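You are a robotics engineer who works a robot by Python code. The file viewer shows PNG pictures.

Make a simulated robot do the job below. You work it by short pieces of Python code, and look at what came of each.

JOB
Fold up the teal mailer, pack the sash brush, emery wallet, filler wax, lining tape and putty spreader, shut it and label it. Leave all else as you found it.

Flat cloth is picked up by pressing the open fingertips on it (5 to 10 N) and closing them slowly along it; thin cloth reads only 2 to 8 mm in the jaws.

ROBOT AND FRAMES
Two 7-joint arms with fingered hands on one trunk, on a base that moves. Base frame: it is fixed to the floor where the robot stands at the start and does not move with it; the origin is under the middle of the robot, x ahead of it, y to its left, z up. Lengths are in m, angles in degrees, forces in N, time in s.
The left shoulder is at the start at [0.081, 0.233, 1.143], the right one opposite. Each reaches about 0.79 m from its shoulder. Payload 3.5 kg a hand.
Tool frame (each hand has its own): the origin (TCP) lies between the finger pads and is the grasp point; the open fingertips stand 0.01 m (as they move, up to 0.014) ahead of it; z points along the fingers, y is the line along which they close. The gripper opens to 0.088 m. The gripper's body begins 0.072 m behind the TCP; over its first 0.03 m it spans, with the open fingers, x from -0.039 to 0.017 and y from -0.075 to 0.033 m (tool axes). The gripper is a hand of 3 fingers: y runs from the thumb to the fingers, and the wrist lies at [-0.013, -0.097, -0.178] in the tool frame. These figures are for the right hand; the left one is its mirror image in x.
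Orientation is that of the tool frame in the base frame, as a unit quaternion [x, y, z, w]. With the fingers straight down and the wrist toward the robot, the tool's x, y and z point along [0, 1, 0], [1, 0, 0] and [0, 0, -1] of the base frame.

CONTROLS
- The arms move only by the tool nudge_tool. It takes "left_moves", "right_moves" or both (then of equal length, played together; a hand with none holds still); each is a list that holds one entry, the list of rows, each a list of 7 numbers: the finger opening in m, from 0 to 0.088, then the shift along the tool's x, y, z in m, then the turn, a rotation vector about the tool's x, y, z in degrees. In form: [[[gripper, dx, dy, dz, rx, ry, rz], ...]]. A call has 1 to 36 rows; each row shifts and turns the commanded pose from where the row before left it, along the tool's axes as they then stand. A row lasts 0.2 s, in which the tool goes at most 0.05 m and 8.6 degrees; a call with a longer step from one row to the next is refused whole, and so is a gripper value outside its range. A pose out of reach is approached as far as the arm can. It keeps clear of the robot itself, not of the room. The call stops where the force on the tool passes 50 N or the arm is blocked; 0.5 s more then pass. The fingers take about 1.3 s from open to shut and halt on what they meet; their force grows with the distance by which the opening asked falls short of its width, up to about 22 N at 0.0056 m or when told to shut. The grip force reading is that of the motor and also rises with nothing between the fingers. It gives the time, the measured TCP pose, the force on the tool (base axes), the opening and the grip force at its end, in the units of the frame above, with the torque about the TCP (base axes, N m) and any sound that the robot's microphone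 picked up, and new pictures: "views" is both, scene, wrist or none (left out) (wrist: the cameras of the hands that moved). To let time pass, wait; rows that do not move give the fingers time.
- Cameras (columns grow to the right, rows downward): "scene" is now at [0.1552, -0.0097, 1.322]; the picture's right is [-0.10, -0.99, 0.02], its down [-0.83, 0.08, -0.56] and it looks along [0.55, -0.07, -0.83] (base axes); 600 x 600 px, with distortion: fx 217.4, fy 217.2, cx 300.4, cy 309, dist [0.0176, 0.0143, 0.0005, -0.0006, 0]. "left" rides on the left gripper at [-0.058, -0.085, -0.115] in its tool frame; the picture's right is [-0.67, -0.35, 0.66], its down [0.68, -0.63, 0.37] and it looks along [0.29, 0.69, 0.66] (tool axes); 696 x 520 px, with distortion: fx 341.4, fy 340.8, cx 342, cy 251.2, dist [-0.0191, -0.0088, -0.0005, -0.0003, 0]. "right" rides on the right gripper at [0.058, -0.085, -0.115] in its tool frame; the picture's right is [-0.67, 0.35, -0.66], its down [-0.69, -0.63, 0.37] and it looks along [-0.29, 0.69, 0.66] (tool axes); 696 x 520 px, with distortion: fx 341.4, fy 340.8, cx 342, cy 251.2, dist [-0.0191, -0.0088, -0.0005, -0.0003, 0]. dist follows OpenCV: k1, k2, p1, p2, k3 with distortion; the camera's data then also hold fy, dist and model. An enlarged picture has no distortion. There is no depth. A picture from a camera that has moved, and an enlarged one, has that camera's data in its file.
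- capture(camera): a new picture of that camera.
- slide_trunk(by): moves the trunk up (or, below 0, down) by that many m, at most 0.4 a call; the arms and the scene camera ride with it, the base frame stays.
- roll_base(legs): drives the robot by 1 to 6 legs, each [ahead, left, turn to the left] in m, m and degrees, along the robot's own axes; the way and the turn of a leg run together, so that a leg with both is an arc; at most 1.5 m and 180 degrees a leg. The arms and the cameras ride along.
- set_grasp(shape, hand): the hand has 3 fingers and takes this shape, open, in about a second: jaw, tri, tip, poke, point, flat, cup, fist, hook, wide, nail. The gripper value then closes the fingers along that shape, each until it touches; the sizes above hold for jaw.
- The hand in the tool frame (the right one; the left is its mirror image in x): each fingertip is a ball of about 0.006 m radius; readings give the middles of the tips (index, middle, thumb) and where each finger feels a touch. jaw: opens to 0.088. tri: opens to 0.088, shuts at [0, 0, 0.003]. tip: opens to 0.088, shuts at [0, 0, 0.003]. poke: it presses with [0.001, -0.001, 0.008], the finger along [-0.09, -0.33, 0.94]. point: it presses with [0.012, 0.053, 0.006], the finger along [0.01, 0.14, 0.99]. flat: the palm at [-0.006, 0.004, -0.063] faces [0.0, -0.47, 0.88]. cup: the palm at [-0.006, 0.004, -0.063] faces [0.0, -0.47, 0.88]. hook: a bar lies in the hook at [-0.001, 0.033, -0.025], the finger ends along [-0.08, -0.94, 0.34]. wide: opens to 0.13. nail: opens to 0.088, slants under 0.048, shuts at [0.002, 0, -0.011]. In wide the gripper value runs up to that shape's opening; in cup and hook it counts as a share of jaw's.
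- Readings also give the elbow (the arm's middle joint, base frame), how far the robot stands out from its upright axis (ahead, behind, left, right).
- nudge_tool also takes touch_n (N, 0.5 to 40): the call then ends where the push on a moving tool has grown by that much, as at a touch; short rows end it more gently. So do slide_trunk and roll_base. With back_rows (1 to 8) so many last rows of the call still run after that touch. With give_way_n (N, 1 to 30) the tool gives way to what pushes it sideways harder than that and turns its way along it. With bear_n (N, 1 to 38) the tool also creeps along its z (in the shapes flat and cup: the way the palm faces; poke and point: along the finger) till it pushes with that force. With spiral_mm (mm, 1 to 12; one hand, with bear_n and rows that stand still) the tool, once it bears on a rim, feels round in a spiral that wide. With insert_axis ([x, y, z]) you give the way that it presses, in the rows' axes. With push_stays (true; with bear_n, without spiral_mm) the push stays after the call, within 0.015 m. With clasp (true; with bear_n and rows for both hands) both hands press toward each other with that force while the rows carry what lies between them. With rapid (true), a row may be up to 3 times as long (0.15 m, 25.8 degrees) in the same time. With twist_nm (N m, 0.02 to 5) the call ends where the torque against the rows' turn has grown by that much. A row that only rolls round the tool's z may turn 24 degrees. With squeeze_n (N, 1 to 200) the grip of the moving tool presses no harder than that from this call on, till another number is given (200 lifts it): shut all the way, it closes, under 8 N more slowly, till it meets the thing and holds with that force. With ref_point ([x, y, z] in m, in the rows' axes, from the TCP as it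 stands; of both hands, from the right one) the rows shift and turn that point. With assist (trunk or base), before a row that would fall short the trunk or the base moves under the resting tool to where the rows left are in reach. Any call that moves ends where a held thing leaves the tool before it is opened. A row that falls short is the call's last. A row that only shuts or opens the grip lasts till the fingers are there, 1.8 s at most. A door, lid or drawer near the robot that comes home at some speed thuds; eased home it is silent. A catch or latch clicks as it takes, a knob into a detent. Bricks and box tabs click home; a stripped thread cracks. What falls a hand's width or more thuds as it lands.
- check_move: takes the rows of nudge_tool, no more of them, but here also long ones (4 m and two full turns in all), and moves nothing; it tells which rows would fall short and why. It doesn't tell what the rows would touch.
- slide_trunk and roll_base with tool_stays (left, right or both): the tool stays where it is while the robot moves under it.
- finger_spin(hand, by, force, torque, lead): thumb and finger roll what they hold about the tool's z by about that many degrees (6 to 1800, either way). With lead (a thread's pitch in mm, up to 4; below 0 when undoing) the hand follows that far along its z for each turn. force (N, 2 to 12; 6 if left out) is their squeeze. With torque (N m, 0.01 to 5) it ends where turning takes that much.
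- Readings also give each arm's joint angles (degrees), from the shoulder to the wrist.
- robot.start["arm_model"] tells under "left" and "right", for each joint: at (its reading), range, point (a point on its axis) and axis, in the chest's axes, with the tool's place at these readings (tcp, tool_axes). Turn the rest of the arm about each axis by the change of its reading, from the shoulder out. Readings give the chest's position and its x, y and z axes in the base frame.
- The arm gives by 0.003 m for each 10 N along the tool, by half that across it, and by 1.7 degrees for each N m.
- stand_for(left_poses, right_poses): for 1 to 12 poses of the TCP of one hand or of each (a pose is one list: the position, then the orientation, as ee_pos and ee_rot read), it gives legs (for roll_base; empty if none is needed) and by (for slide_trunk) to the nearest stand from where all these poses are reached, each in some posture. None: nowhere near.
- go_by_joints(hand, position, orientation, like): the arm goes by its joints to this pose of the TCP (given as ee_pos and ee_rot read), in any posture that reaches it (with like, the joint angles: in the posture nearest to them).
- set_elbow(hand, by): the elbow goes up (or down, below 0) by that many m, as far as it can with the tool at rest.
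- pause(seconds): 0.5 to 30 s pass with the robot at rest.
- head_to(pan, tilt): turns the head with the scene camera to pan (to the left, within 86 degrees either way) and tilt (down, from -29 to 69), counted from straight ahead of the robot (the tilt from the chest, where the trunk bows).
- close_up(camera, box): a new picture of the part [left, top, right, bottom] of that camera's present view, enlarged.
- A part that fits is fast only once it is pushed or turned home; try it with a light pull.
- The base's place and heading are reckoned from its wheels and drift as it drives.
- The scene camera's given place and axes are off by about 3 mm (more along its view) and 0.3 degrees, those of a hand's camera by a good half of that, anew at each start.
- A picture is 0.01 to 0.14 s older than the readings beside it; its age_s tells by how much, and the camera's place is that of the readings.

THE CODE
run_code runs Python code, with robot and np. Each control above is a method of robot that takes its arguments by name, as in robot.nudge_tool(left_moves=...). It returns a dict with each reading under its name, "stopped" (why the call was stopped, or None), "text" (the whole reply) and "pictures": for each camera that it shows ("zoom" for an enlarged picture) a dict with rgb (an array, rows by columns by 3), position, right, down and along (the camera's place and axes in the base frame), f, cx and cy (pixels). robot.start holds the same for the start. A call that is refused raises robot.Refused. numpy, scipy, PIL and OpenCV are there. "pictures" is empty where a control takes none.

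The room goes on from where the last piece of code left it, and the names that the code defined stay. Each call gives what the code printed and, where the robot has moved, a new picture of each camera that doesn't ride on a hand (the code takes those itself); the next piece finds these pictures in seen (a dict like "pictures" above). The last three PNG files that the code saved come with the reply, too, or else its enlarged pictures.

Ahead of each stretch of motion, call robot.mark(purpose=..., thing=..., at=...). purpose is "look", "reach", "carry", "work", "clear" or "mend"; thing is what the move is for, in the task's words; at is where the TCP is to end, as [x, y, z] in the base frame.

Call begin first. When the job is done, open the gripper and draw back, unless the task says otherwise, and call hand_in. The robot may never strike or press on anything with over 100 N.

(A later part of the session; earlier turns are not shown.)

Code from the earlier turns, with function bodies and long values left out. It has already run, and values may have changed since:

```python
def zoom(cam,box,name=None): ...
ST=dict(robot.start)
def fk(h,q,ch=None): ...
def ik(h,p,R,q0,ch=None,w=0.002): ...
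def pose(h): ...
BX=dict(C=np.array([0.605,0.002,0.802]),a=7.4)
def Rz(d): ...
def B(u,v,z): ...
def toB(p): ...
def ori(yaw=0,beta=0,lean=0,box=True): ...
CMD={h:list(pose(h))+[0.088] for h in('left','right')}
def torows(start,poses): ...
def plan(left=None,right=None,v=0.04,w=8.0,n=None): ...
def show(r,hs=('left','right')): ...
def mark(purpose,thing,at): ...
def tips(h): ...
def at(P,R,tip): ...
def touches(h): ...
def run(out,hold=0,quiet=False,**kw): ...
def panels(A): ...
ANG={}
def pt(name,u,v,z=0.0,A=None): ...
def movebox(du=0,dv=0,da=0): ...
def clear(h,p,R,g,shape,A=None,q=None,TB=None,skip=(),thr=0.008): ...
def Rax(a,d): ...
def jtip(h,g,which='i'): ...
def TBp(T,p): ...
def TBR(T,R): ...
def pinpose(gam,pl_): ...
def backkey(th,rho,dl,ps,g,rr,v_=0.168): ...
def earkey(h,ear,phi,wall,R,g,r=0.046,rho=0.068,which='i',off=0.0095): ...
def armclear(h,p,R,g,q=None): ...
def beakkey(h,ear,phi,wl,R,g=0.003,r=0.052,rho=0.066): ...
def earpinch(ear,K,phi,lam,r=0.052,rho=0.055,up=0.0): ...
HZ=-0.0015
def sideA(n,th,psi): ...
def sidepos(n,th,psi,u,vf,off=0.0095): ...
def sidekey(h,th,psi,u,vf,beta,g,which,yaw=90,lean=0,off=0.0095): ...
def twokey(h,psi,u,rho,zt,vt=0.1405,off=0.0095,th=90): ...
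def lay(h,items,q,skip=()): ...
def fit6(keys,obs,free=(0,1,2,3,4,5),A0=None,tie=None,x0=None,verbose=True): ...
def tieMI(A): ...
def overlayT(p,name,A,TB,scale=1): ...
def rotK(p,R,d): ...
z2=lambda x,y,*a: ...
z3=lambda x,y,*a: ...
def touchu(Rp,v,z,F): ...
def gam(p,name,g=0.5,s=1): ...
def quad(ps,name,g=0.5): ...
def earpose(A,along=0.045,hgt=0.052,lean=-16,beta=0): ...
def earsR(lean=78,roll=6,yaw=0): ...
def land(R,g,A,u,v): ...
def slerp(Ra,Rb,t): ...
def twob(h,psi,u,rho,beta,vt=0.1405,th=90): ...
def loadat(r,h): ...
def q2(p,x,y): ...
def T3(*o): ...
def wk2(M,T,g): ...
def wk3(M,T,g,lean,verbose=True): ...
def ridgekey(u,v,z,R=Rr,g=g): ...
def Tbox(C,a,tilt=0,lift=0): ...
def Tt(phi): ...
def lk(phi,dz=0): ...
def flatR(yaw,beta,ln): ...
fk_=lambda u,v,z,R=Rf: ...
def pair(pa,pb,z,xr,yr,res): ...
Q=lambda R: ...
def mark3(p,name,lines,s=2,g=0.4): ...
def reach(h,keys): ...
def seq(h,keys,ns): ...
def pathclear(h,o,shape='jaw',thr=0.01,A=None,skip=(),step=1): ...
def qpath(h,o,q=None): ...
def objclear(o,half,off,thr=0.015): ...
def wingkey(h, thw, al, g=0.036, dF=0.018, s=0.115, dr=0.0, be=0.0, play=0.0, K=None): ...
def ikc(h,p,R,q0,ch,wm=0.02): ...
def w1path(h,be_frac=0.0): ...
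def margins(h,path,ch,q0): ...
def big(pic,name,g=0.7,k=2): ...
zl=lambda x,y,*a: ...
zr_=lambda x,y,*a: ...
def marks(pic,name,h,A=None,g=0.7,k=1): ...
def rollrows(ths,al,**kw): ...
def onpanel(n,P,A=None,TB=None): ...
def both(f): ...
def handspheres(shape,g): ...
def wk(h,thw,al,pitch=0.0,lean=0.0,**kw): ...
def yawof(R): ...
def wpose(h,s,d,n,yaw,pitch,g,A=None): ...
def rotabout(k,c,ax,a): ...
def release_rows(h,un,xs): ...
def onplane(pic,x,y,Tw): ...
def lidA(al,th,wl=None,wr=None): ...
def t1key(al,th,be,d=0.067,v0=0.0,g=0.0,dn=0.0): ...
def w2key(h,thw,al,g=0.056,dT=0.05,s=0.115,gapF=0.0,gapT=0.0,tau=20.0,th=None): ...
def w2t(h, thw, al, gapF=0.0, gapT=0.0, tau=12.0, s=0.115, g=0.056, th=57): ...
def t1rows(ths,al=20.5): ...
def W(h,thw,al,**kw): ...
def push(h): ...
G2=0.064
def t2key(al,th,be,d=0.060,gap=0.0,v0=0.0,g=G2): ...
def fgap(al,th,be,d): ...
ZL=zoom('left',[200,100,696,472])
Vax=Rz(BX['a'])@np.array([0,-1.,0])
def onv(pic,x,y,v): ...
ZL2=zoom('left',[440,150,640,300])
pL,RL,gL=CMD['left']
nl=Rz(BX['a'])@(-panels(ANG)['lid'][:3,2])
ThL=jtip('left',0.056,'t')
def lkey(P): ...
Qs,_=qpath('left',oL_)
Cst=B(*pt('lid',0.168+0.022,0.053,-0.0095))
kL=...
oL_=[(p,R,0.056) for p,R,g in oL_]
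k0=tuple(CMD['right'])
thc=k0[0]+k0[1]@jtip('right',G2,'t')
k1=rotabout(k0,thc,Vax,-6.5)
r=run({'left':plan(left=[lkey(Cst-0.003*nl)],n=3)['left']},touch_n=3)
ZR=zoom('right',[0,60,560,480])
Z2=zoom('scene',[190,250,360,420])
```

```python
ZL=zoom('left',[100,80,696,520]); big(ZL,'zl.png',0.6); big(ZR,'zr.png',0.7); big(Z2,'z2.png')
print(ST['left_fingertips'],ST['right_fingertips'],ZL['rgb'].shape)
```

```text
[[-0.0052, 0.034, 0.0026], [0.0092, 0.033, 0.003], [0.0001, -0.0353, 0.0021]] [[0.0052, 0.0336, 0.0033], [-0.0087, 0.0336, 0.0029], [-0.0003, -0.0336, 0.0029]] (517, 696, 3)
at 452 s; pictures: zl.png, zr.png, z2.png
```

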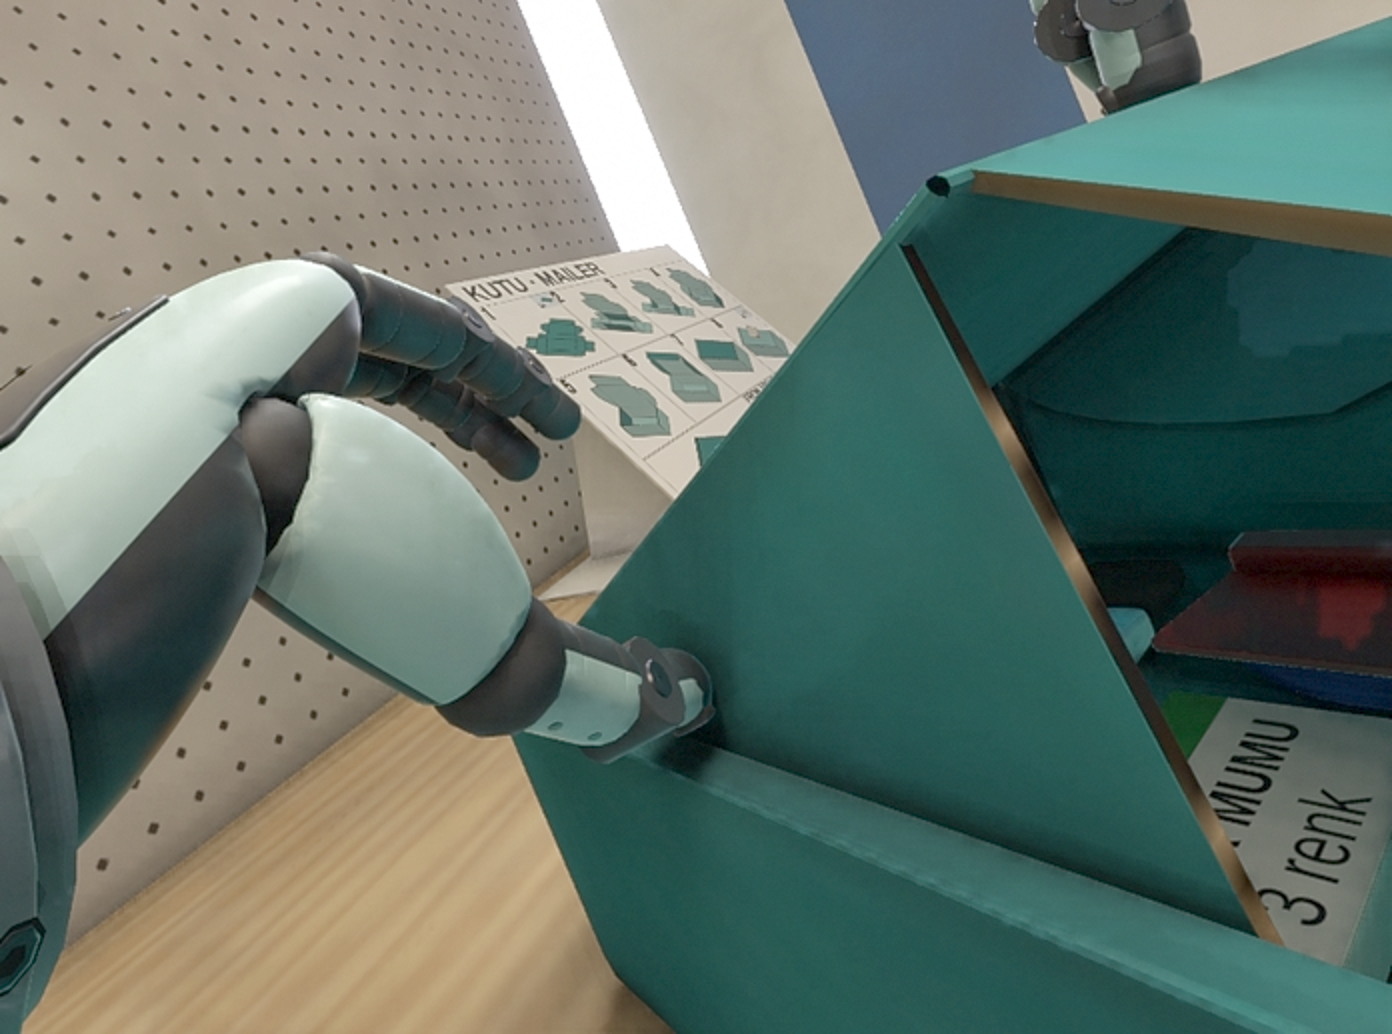

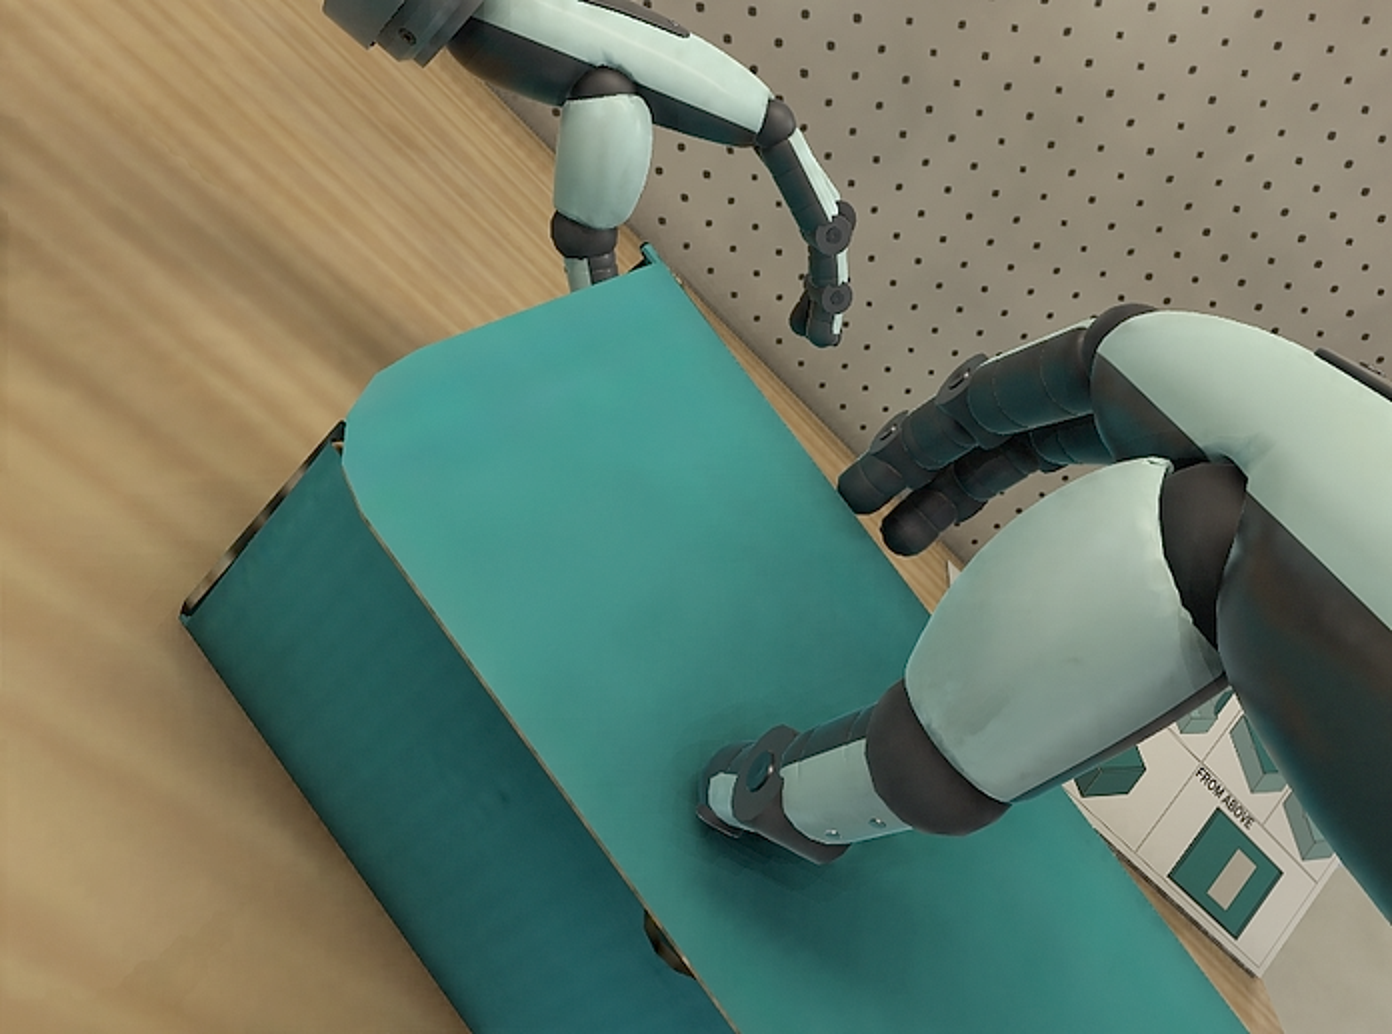

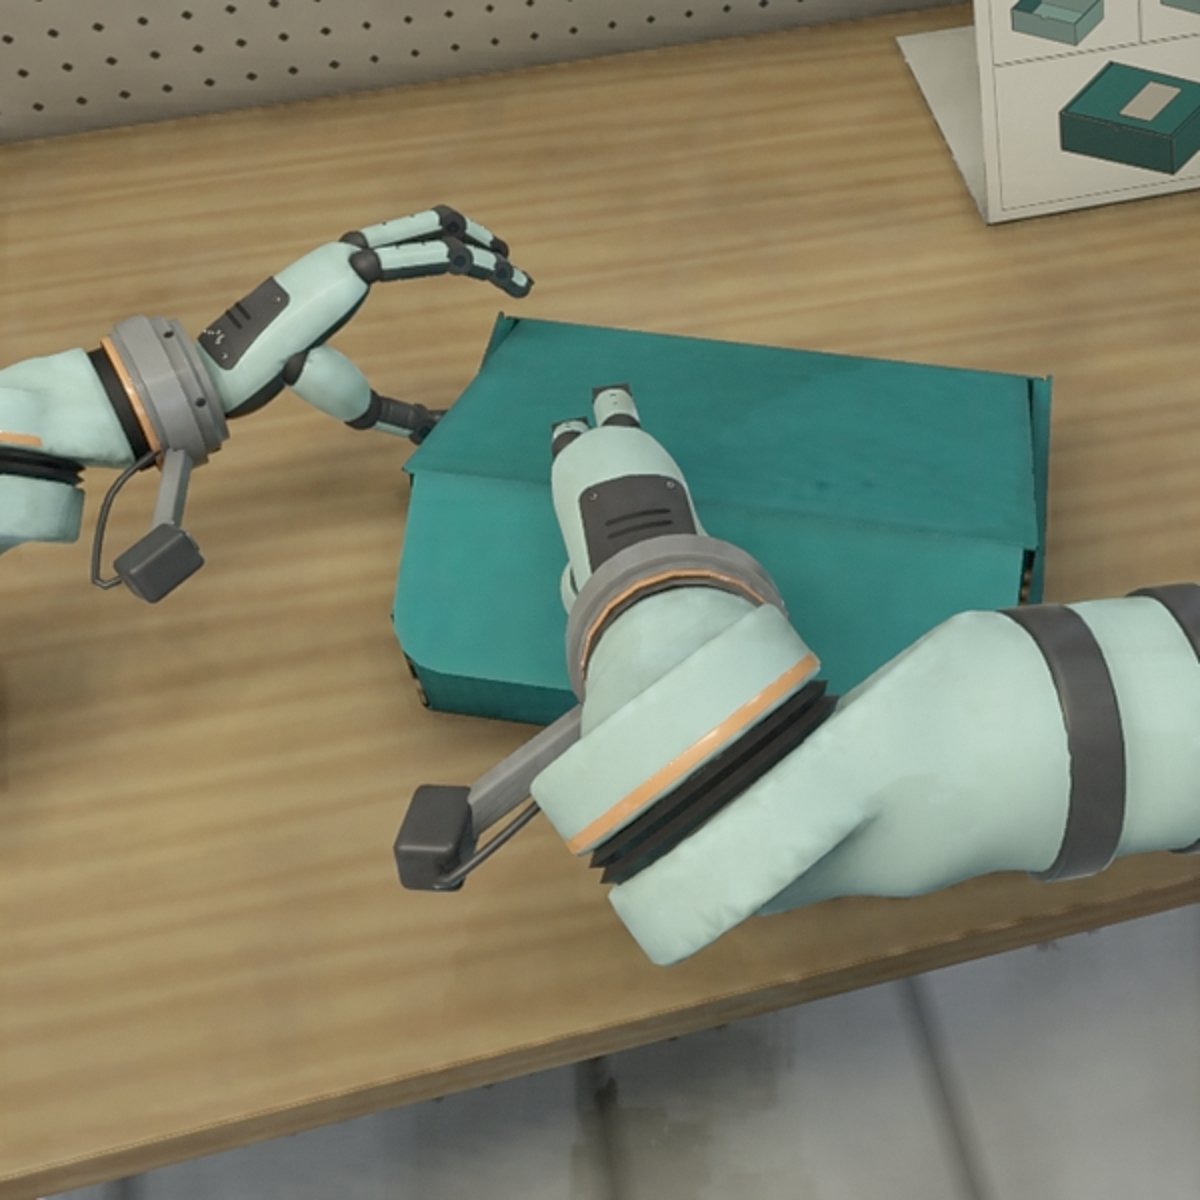

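```python
oS=[z2(402,468,'lid',0.338,0.122,-0.003),z2(1037,548,'lid',0.338,-0.122,-0.003),z2(500,312,'ML',0.0875,0.215,-0.003),z2(1052,376,'MR',0.0875,-0.215,-0.003),z2(428,710,'base',-0.089,0.132,-0.003),z2(425,670,'tuck',0.414,0.095,-0.003)]
oL=[zl(899,244,'WL',0.331,0.122,-0.003),zl(1332,411,'WR',0.244,-0.194),zl(616,976,'base',0.0875,0.135,-0.003),zl(930,178,'lid',0.338,0.122,-0.003)]
oR=[zr_(640-8,243-5,'lid',0.338,0.122,-0.003),zr_(182-8,620-5,'base',-0.089,0.132,-0.003),zr_(333-8,445-5,'F',-0.168,0.130,-0.003),zr_(361-8,508-5,'tuck',0.414,0.095,-0.003)]
C_,a_=BX['C'].copy(),BX['a']; movebox(0.02,-0.07,-15); ANG.update(lid=61,tuck=65,WL=90,WR=90)
A_,TB_=fit6(['lid','tuck'],oS+oL+oR,free=(0,1,5))
d=TB_[:3,3]; movebox(d[0],d[1],np.degrees(np.arctan2(TB_[1,0],TB_[0,0]))); ANG.update(A_)
Hc=B(*pt('K',0.168,0,HZ)); Vax=Rz(BX['a'])@np.array([0,-1.,0])
print('right thumb on tuck',onpanel('tuck',tips('right')[2]).round(4),'fingers on lid',[onpanel('lid',t).round(4) for t in tips('right')[:2]])
print('left',toB(tips('left')).round(4))
for h in('left','right'): print(h,toB(pose(h)[0]),(Rz(BX['a']).T@pose(h)[1]).round(2),toB(fk(h,np.array(ST[h+'_joint angles']))[2][1]))
```

```text
box {'C': array([ 0.63  , -0.0734,  0.803 ]), 'a': np.float64(-20.085818638182065)}
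{'lid': 65.0, 'tuck': 51.3} pose mm/deg [-3.6  5.1  0.   0.   0.  -7.5] 
res [[2.5, -2.4], [-0.3, -1.3], [4.2, -0.9], [0.7, 0.1], [1.4, 2.2], [4.2, -0.3], [-4.1, 1.9], [0.8, 1.9], [-1.1, 3.6], [-3.1, 2.0], [-0.3, 3.3], [-7.2, 4.6], [-1.0, 0.9], [-3.2, -1.9]]
box {'C': array([ 0.6284, -0.0673,  0.803 ]), 'a': np.float64(-27.547358135692978)}
right thumb on tuck [ 0.394   0.0239 -0.0051] fingers on lid [array([ 0.3374,  0.0511, -0.0084]), array([ 0.3332,  0.038 , -0.0108])]
left [[0.0466 0.1076 0.1452]
 [0.0558 0.1167 0.1388]
 [0.0047 0.13   0.0944]]
left [0.027  0.1219 0.1207] [[ 0.67  0.65  0.35]
 [ 0.63 -0.27 -0.72]
 [-0.38  0.71 -0.6 ]] [-0.5287  0.1497  0.4283]
right [-0.0885  0.0347  0.1489] [[-0.36  0.86  0.37]
 [ 0.93  0.33  0.14]
 [-0.    0.4  -0.92]] [-0.4066 -0.3104  0.4298]
at 452 s; pictures: none, as the robot has not moved
```

```python
A2,TB2=fit6(['lid','tuck'],oS+oL+oR)
pL,RL,gL=CMD['left']
mark('mend','teal mailer (pin it on its rim)',pL-[0,0,0.01])
r=run({'left':[(pL-[0,0,0.003*i],RL,gL) for i in range(1,6)]},touch_n=8); show(r,('right',))
print(toB(tips('left')).round(4),touches('left'))
ZL=zoom('left',[300,270,520,435]); big(ZL,'zl.png',0.6,1)
```

```text
{'lid': 66.1, 'tuck': 47.3} pose mm/deg [-1.   0.2  3.6  0.2  0.1  0.2] 
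res [[2.0, -1.0], [0.1, 0.1], [3.1, -2.7], [0.9, -1.5], [0.3, 1.3], [2.8, 0.9], [-2.0, -0.4], [0.1, 0.2], [-2.4, 0.4], [-0.7, -0.6], [-0.8, 2.5], [-6.7, 2.3], [0.4, -1.6], [-4.1, -3.6]]
  left err mm [0.3 0.7 5.7] cmd-target [ 0.3 -0.2  4.8] deg 0.33
t 454.1 stopped: stopped in row 5 (left hand): the force on the tool changed by as much as was asked; the commanded pose now lies on the row's line, as far along as the tool got
  left pos [0.7106, 0.0275, 0.9144] box [0.029  0.1221 0.1114] F [0.5 1.  7.1] gap 0.0541 gf 0.1 q [52.6, 38.2, -69.0, 59.0, 0.5, 43.7, 61.4] elb [0.4796, 0.3843, 1.0813]
  > left_touch: [-, -, [0.0035, -0.0338, 0.0084]]
  > right_touch: [[0.0059, 0.0301, 0.0056], -, -]
  > left joints allow a turn about the tool's z of: [30.0, -160.0]
  > stopped in row 5 (left hand): the force on the tool changed by as much as was asked; the commanded pose now lies on the row's line, as far along as the tool got
t 454.1 stopped: stopped in row 5 (left hand): the force on the tool changed by as much as was asked; the commanded pose now lies on the row's line, as far along as the tool got
  right pos [0.5656, 0.0046, 0.952] box [-0.0889  0.0347  0.149 ] F [ 0.4 -0.   1.3] gap 0.0566 gf 0.6 q [54.8, 25.0, -73.3, 115.9, 32.1, -113.7, 121.7] elb [0.344, -0.27, 1.0625]
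  > left_touch: [-, -, [0.0035, -0.0338, 0.0084]]
  > right_touch: [[0.0059, 0.0301, 0.0056], -, -]
  > left joints allow a turn about the tool's z of: [30.0, -160.0]
  > stopped in row 5 (left hand): the force on the tool changed by as much as was asked; the commanded pose now lies on the row's line, as far along as the tool got
[[0.0486 0.1076 0.1358]
 [0.0578 0.1167 0.1294]
 [0.0079 0.1276 0.0871]] [None, None, array([0.0122, 0.1275, 0.0812])]
at 454 s; pictures: scene, zl.png
```

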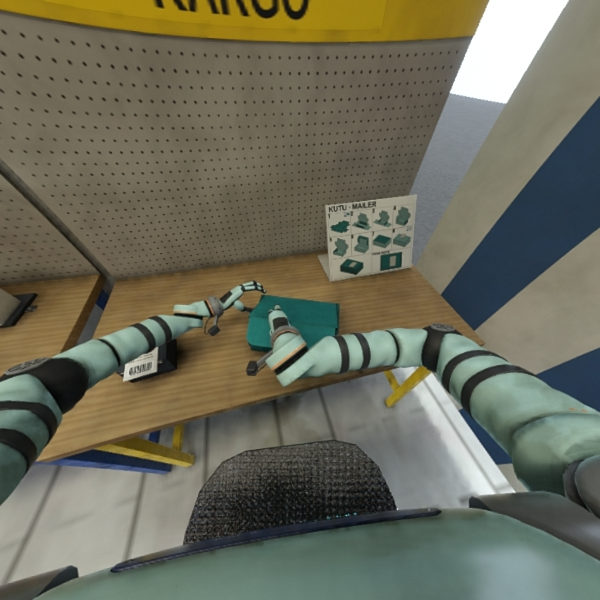

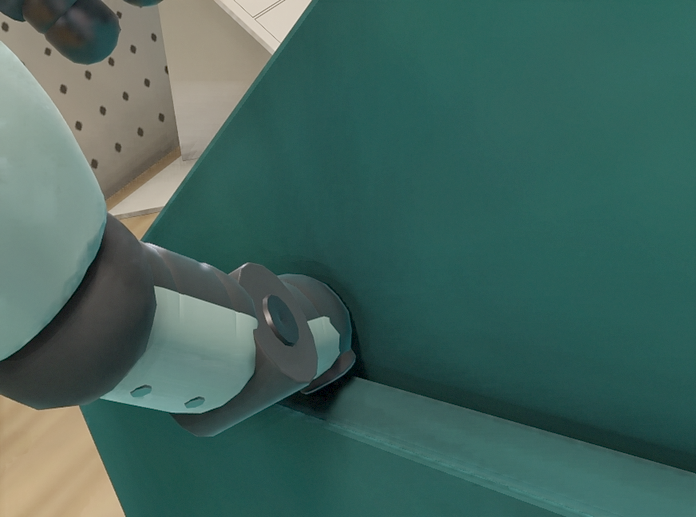

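```python
t=touches('right')[0]; print('index touch',t,'thumb',toB(tips('right')[2]),'al',np.degrees(np.arccos((t[2]-0.079-0.002)/0.171)),np.degrees(np.arcsin((0.0897-t[0])/0.171)))
G2=0.070; V0=0.026
ANG.update(WL=95)
def t2k(al,th,be,d,yaw=0.0,gap=0.0):
    A=lidA(al,th); P=B(*pt('tuck',0.338+d,V0,-0.0092-gap,A)); R=ori(yaw,be)
    return (at(P,R,jtip('right',G2,'t')),R,G2),A
path=[(64.5,54,26,0.059,21),(62.5,58,28,0.059,14),(60,64,30,0.059,7),(58,71,32,0.059,0),(57,78,33,0.0585,0),(57,85,34,0.058,0),(57,91,34,0.0575,0),(57,97,33,0.057,0),(57,102,32,0.0565,0)]
q=np.array(ST['right_joint angles'])
for a_ in path:
    (p,R,g),A=t2k(*a_); q,e1,e2=ik('right',p,R,q)
    print(a_,toB(p+R@jtip('right',G2,'t')).round(4),q.round(),clear('right',p,R,g,'jaw',A=A,q=q,thr=0.012)[:3],armclear('right',p,R,g,q),pt('tuck',0.414,0,0,A).round(3))
o=[t2k(*a_)[0] for a_ in path]
print(np.array(torows(CMD['right'],o)).round(4)[:3])
```

```text
index touch [-0.0632  0.0509  0.1559] thumb [-0.1179  0.0241  0.1317] al 64.0120630537914 63.39330791288429
(64.5, 54, 26, 0.059, 21) [-0.1201  0.026   0.1308] [  55.   25.  -75.  114.   29. -112.  122.] [(-0.5, 'ttip', 'tuck'), (9.1, 'itip', 'lid'), (10.7, 'itip', 'tuck')] (0.103, 'itip', 'imid') [-0.131  0.     0.115]
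(62.5, 58, 28, 0.059, 14) [-0.1166  0.026   0.1342] [  52.   21.  -72.  112.   28. -121.  126.] [(-0.5, 'ttip', 'tuck'), (11.1, 'itip', 'lid')] (0.104, 'itip', 'imid') [-0.127  0.     0.118]
(60, 64, 30, 0.059, 7) [-0.1115  0.026   0.1374] [  49.   16.  -69.  110.   26. -129.  129.] [(-0.5, 'ttip', 'tuck'), (11.8, 'itip', 'lid')] (0.107, 'itip', 'imid') [-0.12  0.    0.12]
(58, 71, 32, 0.059, 0) [-0.106   0.026   0.1379] [  46.   12.  -66.  106.   23. -136.  132.] [(-0.5, 'ttip', 'tuck'), (11.5, 'itip', 'lid'), (12.0, 'mtip', 'lid')] (0.11, 'itip', 'imid') [-0.113  0.     0.12 ]
(57, 78, 33, 0.0585, 0) [-0.1005  0.026   0.1357] [  47.   12.  -67.  105.   23. -135.  132.] [(-0.5, 'ttip', 'tuck'), (10.4, 'itip', 'lid'), (10.9, 'mtip', 'lid')] (0.106, 'itip', 'itip') [-0.106  0.     0.117]
(57, 85, 34, 0.058, 0) [-0.0954  0.026   0.1306] [  47.   13.  -68.  104.   22. -133.  133.] [(-0.5, 'ttip', 'tuck'), (9.5, 'itip', 'lid'), (10.0, 'mtip', 'lid')] (0.102, 'itip', 'itip') [-0.099  0.     0.111]
(57, 91, 34, 0.0575, 0) [-0.0907  0.026   0.1269] [  48.   13.  -69.  103.   22. -132.  133.] [(-0.5, 'ttip', 'tuck'), (9.0, 'itip', 'lid'), (9.5, 'mtip', 'lid')] (0.098, 'itip', 'itip') [-0.093  0.     0.106]
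(57, 97, 33, 0.057, 0) [-0.0856  0.026   0.1237] [  48.   14.  -68.  102.   22. -130.  133.] [(-0.5, 'ttip', 'tuck'), (8.5, 'itip', 'lid'), (9.0, 'mtip', 'lid')] (0.093, 'itip', 'itip') [-0.086  0.     0.103]
(57, 102, 32, 0.0565, 0) [-0.0811  0.026   0.1216] [  49.   14.  -68.  101.   23. -129.  132.] [(-0.5, 'ttip', 'tuck'), (8.5, 'itip', 'lid'), (9.0, 'mtip', 'lid')] (0.089, 'itip', 'itip') [-0.08  0.    0.1 ]
[[ 0.07    0.002   0.0039 -0.0005 -2.4489  0.1013  0.1105]
 [ 0.07   -0.0056  0.0041 -0.0032 -1.9975 -3.1781  6.2374]
 [ 0.07   -0.0055  0.0056 -0.0021 -1.9975 -3.3938  6.1226]]
at 454 s; pictures: none, as the robot has not moved
```

```python
path=[(64.5,54,23,0.059,21),(62.5,58,23,0.059,14),(60,64,24,0.059,7),(58,71,25,0.059,0),(57,78,26,0.0585,0)]
o=[t2k(*a_)[0] for a_ in path]
kl=(CMD['left'][0]-[0,0,0.0015],CMD['left'][1],CMD['left'][2])
mark('work','teal mailer tuck flap',t2k(57,102,25,0.0565)[0][0])
r=run({'right':o,'left':[kl]*len(o)})
ANG.update(lidA(57,78))
ZL=zoom('left',[300,80,696,520]); ZR=zoom('right',[0,60,560,480]); Z2=zoom('scene',[210,250,380,420])
marks(ZL,'zl.png','right',k=2); marks(ZR,'zr.png','right',k=2); marks(Z2,'z2.png',None,k=2)
```

```text
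right err mm [ 0.5 -0.8  2. ] cmd-target [ 0.  -0.8  0.8] deg 0.23
  left err mm [0.3 0.8 2.6] cmd-target [-0.3 -0.3  0.2] deg 0.2
t 455.6 stopped: None
  right pos [0.5836, -0.0155, 0.9597] box [-0.0637  0.0252  0.1567] F [-1.8  1.2  1. ] gap 0.0705 gf 0.1 q [47.9, 13.0, -63.7, 105.7, 32.4, -136.4, 132.6] elb [0.3326, -0.2137, 1.022]
  left pos [0.7108, 0.0273, 0.9146] box [0.0293 0.122  0.1116] F [ 3.   1.8 11.5] gap 0.0577 gf 0.2 q [52.7, 37.9, -69.1, 58.4, 0.4, 44.1, 61.4] elb [0.4803, 0.381, 1.085]
  > left_touch: [-, -, [0.0033, -0.0348, 0.0091]]
  > right_touch: [-, -, [0.0004, -0.0434, 0.007]]
  > left joints allow a turn about the tool's z of: [30.0, -160.0]
  > right joints allow a turn about the tool's z of: [40.0, -110.0]
at 456 s; pictures: scene, zl.png, zr.png, z2.png
```

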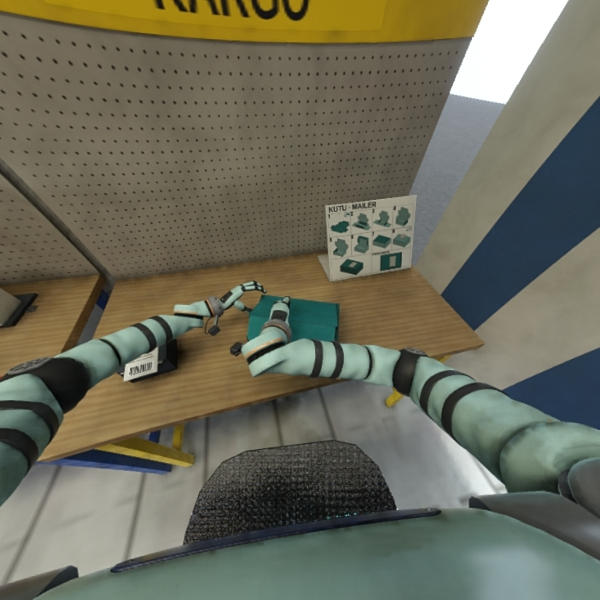

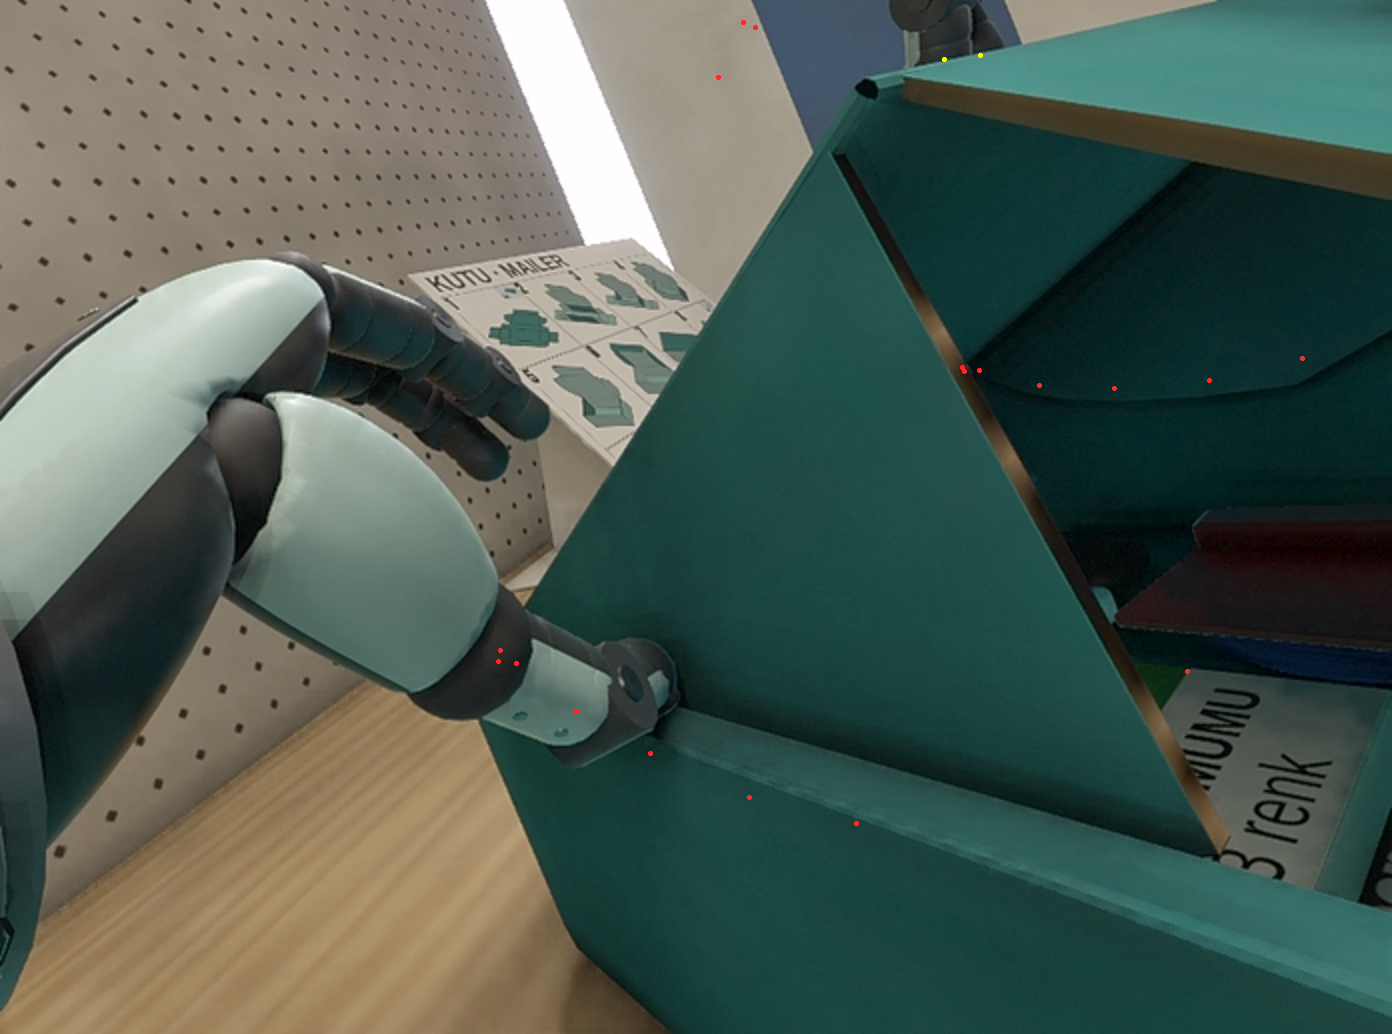

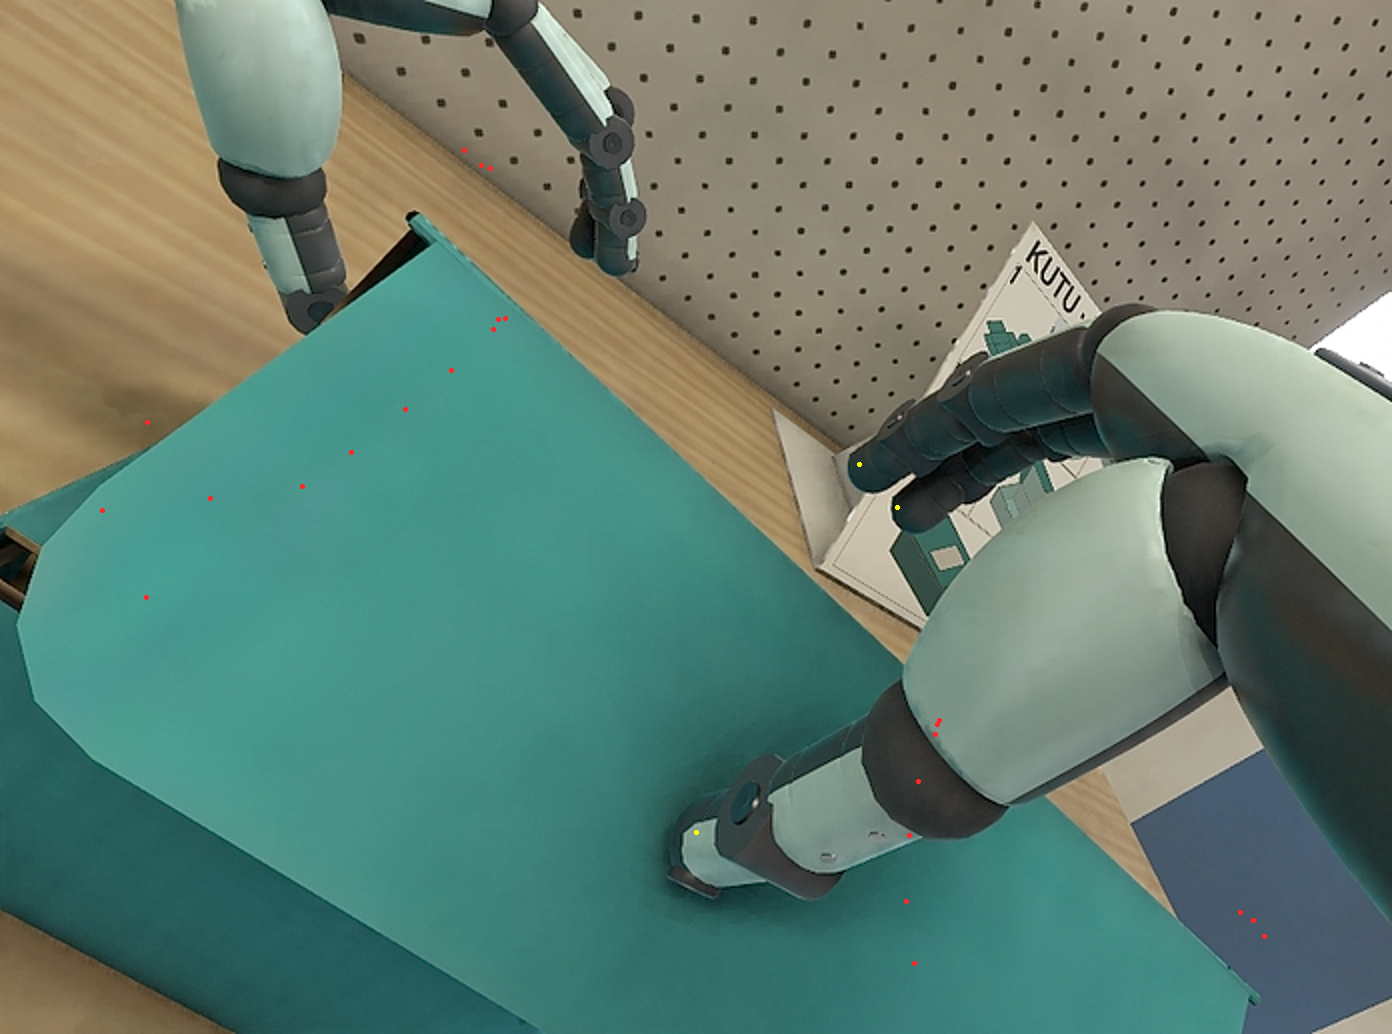

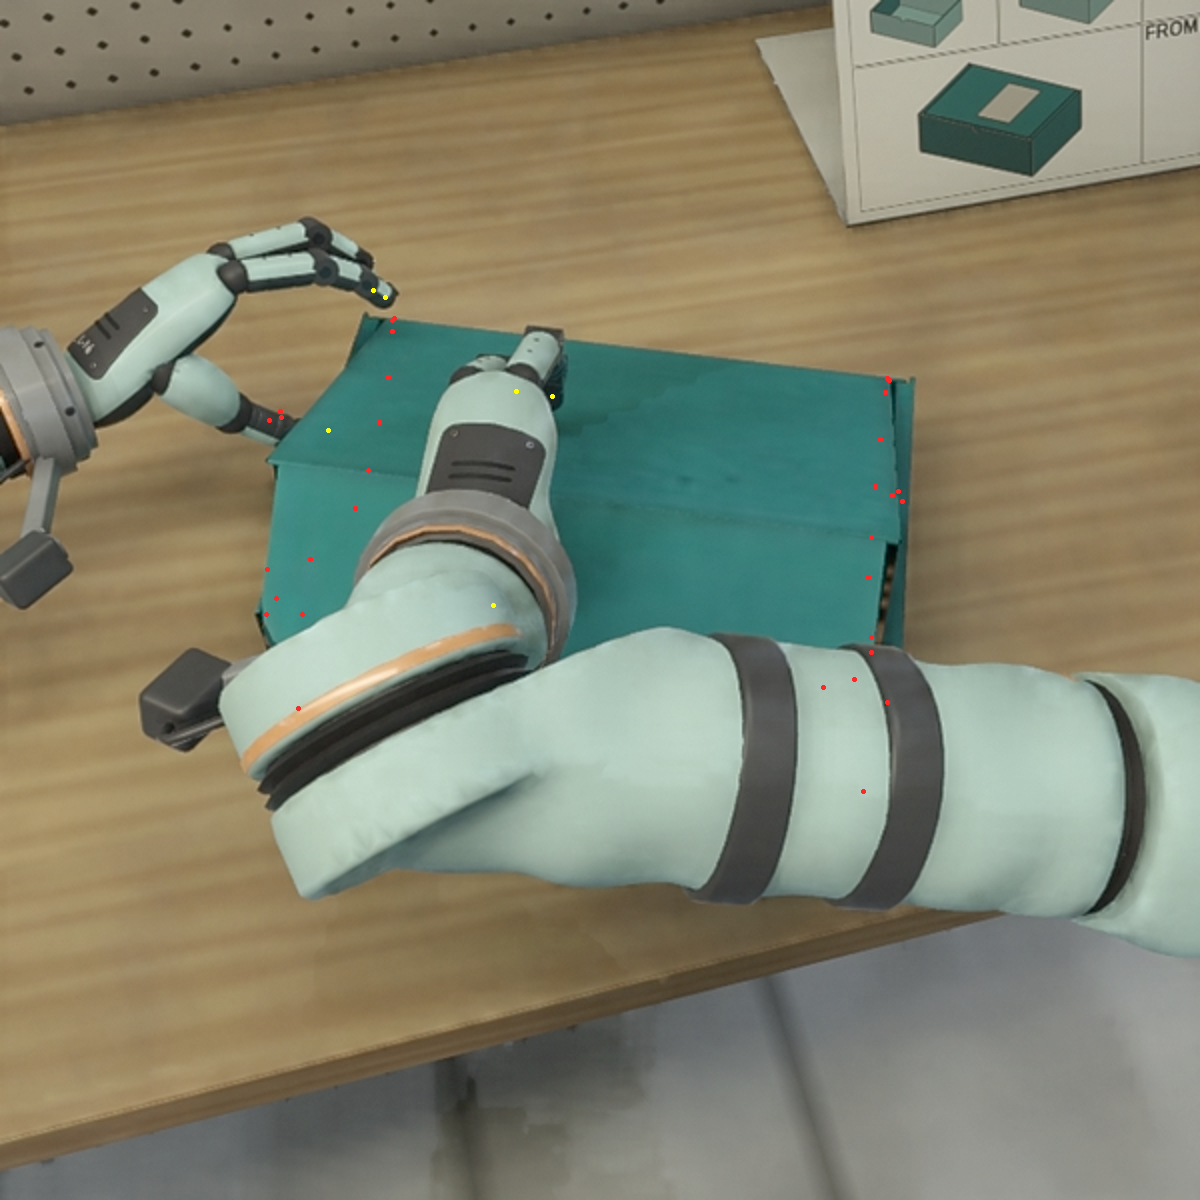

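```python
for nm,(x,y,v) in dict(crease_out=(860,80,0.122),tuck_o=(905,77,0.118),wing_top=(833,153,0.124),rim_in1=(700,712,0.125),rim_in2=(1385,903,0.125),rim_out1=(680,752,0.134),rim_out2=(1385,1012,0.134)).items():
    print(nm,onv(ZL,x/2,y/2,v).round(4))
for nm,(x,y,v) in dict(crease_out=(410-8,212-5,0.122),crease_r=(1258-8,999-5,-0.122),tip_l=(90-8,756-5,0.095),wallcorner=(3-8,520-5,0.134)).items():
    print('R',nm,onv(ZR,x/2,y/2,v).round(4))
oS=[z2(268,461,'lid',0.338,0.122,-0.003),z2(900,543,'lid',0.338,-0.122,-0.003),z2(364,314,'ML',0.0875,0.215,-0.003),z2(915,379,'MR',0.0875,-0.215,-0.003)]
oL=[zl(833,153,'WL',0.331,0.122,-0.003),zl(1298,385,'WR',0.244,-0.194),zl(579,946,'base',0.0875,0.135,-0.003),zl(860,80,'lid',0.338,0.122,-0.003),zl(1220,853,'WL',0.307,0.194,-0.003)]
oR=[zr_(410-8,212-5,'lid',0.338,0.122,-0.003),zr_(1258-8,999-5,'lid',0.338,-0.122,-0.003),zr_(90-8,756-5,'tuck',0.414,0.095,-0.003)]
A_,TB_=fit6(['lid','tuck','WL'],oS+oL+oR,free=(0,1,5))
print(onpanel('tuck',tips('right')[2],A_,TB_))
```

```text
crease_out [-0.0635  0.122   0.1584]
tuck_o [-0.0652  0.118   0.1572]
wing_top [-0.0596  0.124   0.1534]
rim_in1 [-0.0009  0.125   0.0829]
rim_in2 [-0.0787  0.125   0.0836]
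rim_out1 [-0.0053  0.134   0.0825]
rim_out2 [-0.08    0.134   0.0827]
R crease_out [-0.0593  0.122   0.1579]
R crease_r [-0.0653 -0.122   0.1614]
R tip_l [-0.1086  0.095   0.0891]
R wallcorner [-0.0763  0.134   0.0745]
{'lid': 63.6, 'tuck': 71.5, 'WL': 92.2} pose mm/deg [-0.7 -1.6  0.   0.   0.  -0. ] 
res [[1.7, -2.9], [0.2, -2.5], [3.8, -0.9], [0.2, -0.3], [-1.6, 0.7], [4.8, 0.7], [0.7, 6.5], [-0.4, 0.7], [4.5, 1.0], [0.1, 1.3], [-4.0, -1.5], [-0.1, -0.1]]
[ 0.3811  0.0268 -0.0136]
at 456 s; pictures: none, as the robot has not moved
```

```python
ANG.update(lid=63.4,tuck=69,WL=93); AL2=62.4
Cr=B(*pt('lid',0.338,0.026,HZ)); print(toB(Cr))
k0=tuple(CMD['right']); TH=jtip('right',G2,'t'); th0_=k0[0]+k0[1]@TH
o=[]
for a_,be,sc in zip((5,10,15,20,25,29,33),(25,24,22.5,21,19.5,18,17),(0.997,0.994,0.99,0.986,0.982,0.978,0.975)):
    P=Cr+sc*(Rax(Vax,a_)@(th0_-Cr)); R=ori(0,be); o.append((at(P,R,TH),R,G2))
    A=lidA(AL2,69+a_); print(a_,toB(P).round(4),clear('right',*o[-1],'jaw',A=A,thr=0.012)[:3],armclear('right',*o[-1]))
kl=(CMD['left'][0]-[0,0,0.0008],CMD['left'][1],CMD['left'][2])
r=run({'right':o,'left':[kl]*len(o)},hold=2)
ANG.update(lidA(AL2,101))
ZL=zoom('left',[400,80,696,520]); ZR=zoom('right',[0,100,560,520]); Z2=zoom('scene',[210,250,380,420])
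marks(ZL,'zl.png','right',k=2); marks(ZR,'zr.png','right',k=2); marks(Z2,'z2.png',None,k=2)
```

```text
[-0.0617  0.026   0.1577]
5 [-0.0983  0.0252  0.1332] [(1.4, 'ttip', 'tuck')] (0.098, 'itip', 'itip')
10 [-0.0959  0.0252  0.1302] [(1.3, 'ttip', 'tuck')] (0.095, 'itip', 'itip')
15 [-0.0933  0.0252  0.1274] [(1.3, 'ttip', 'tuck')] (0.092, 'itip', 'itip')
20 [-0.0904  0.0252  0.1249] [(1.3, 'ttip', 'tuck'), (10.1, 'itip', 'lid'), (10.2, 'mtip', 'lid')] (0.088, 'itip', 'itip')
25 [-0.0873  0.0252  0.1227] [(1.2, 'ttip', 'tuck'), (8.1, 'itip', 'lid'), (8.2, 'mtip', 'lid')] (0.086, 'itip', 'itip')
29 [-0.0847  0.0252  0.1212] [(1.2, 'ttip', 'tuck'), (6.4, 'itip', 'lid'), (6.5, 'mtip', 'lid')] (0.083, 'itip', 'itip')
33 [-0.0821  0.0252  0.1198] [(1.1, 'ttip', 'tuck'), (5.4, 'itip', 'lid'), (5.4, 'mtip', 'lid')] (0.081, 'itip', 'itip')
  right err mm [-0.8 -0.5  0.6] cmd-target [ 0.2 -0.3  0. ] deg 0.56
  left err mm [ 0.1 -1.1  4.1] cmd-target [-0.1 -0.  -0.2] deg 0.28
t 458.1 stopped: None
  right pos [0.6008, -0.0251, 0.9365] box [-0.044   0.0247  0.1335] F [-4.1  0.8  2.4] gap 0.0695 gf 0.1 q [49.5, 14.6, -60.1, 100.7, 38.7, -127.9, 127.9] elb [0.3396, -0.224, 1.0309]
  left pos [0.7097, 0.0257, 0.9153] box [0.0291 0.1201 0.1123] F [ 5.6  0.5 10.5] gap 0.058 gf 0.1 q [52.5, 37.7, -68.9, 58.5, 0.4, 43.9, 61.1] elb [0.4816, 0.3828, 1.0827]
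  > left_mean force: [3.41, -1.9, 9.54]
  > left_touch: [-, -, [0.0046, -0.0382, 0.0034]]
  > right_mean force: [-3.39, 2.0, 2.27]
  > right_touch: [-, -, [0.0004, -0.0381, 0.0055]]
  > left joints allow a turn about the tool's z of: [30.0, -160.0]
  > right joints allow a turn about the tool's z of: [40.0, -100.0]
at 458 s; pictures: scene, zl.png, zr.png, z2.png
```

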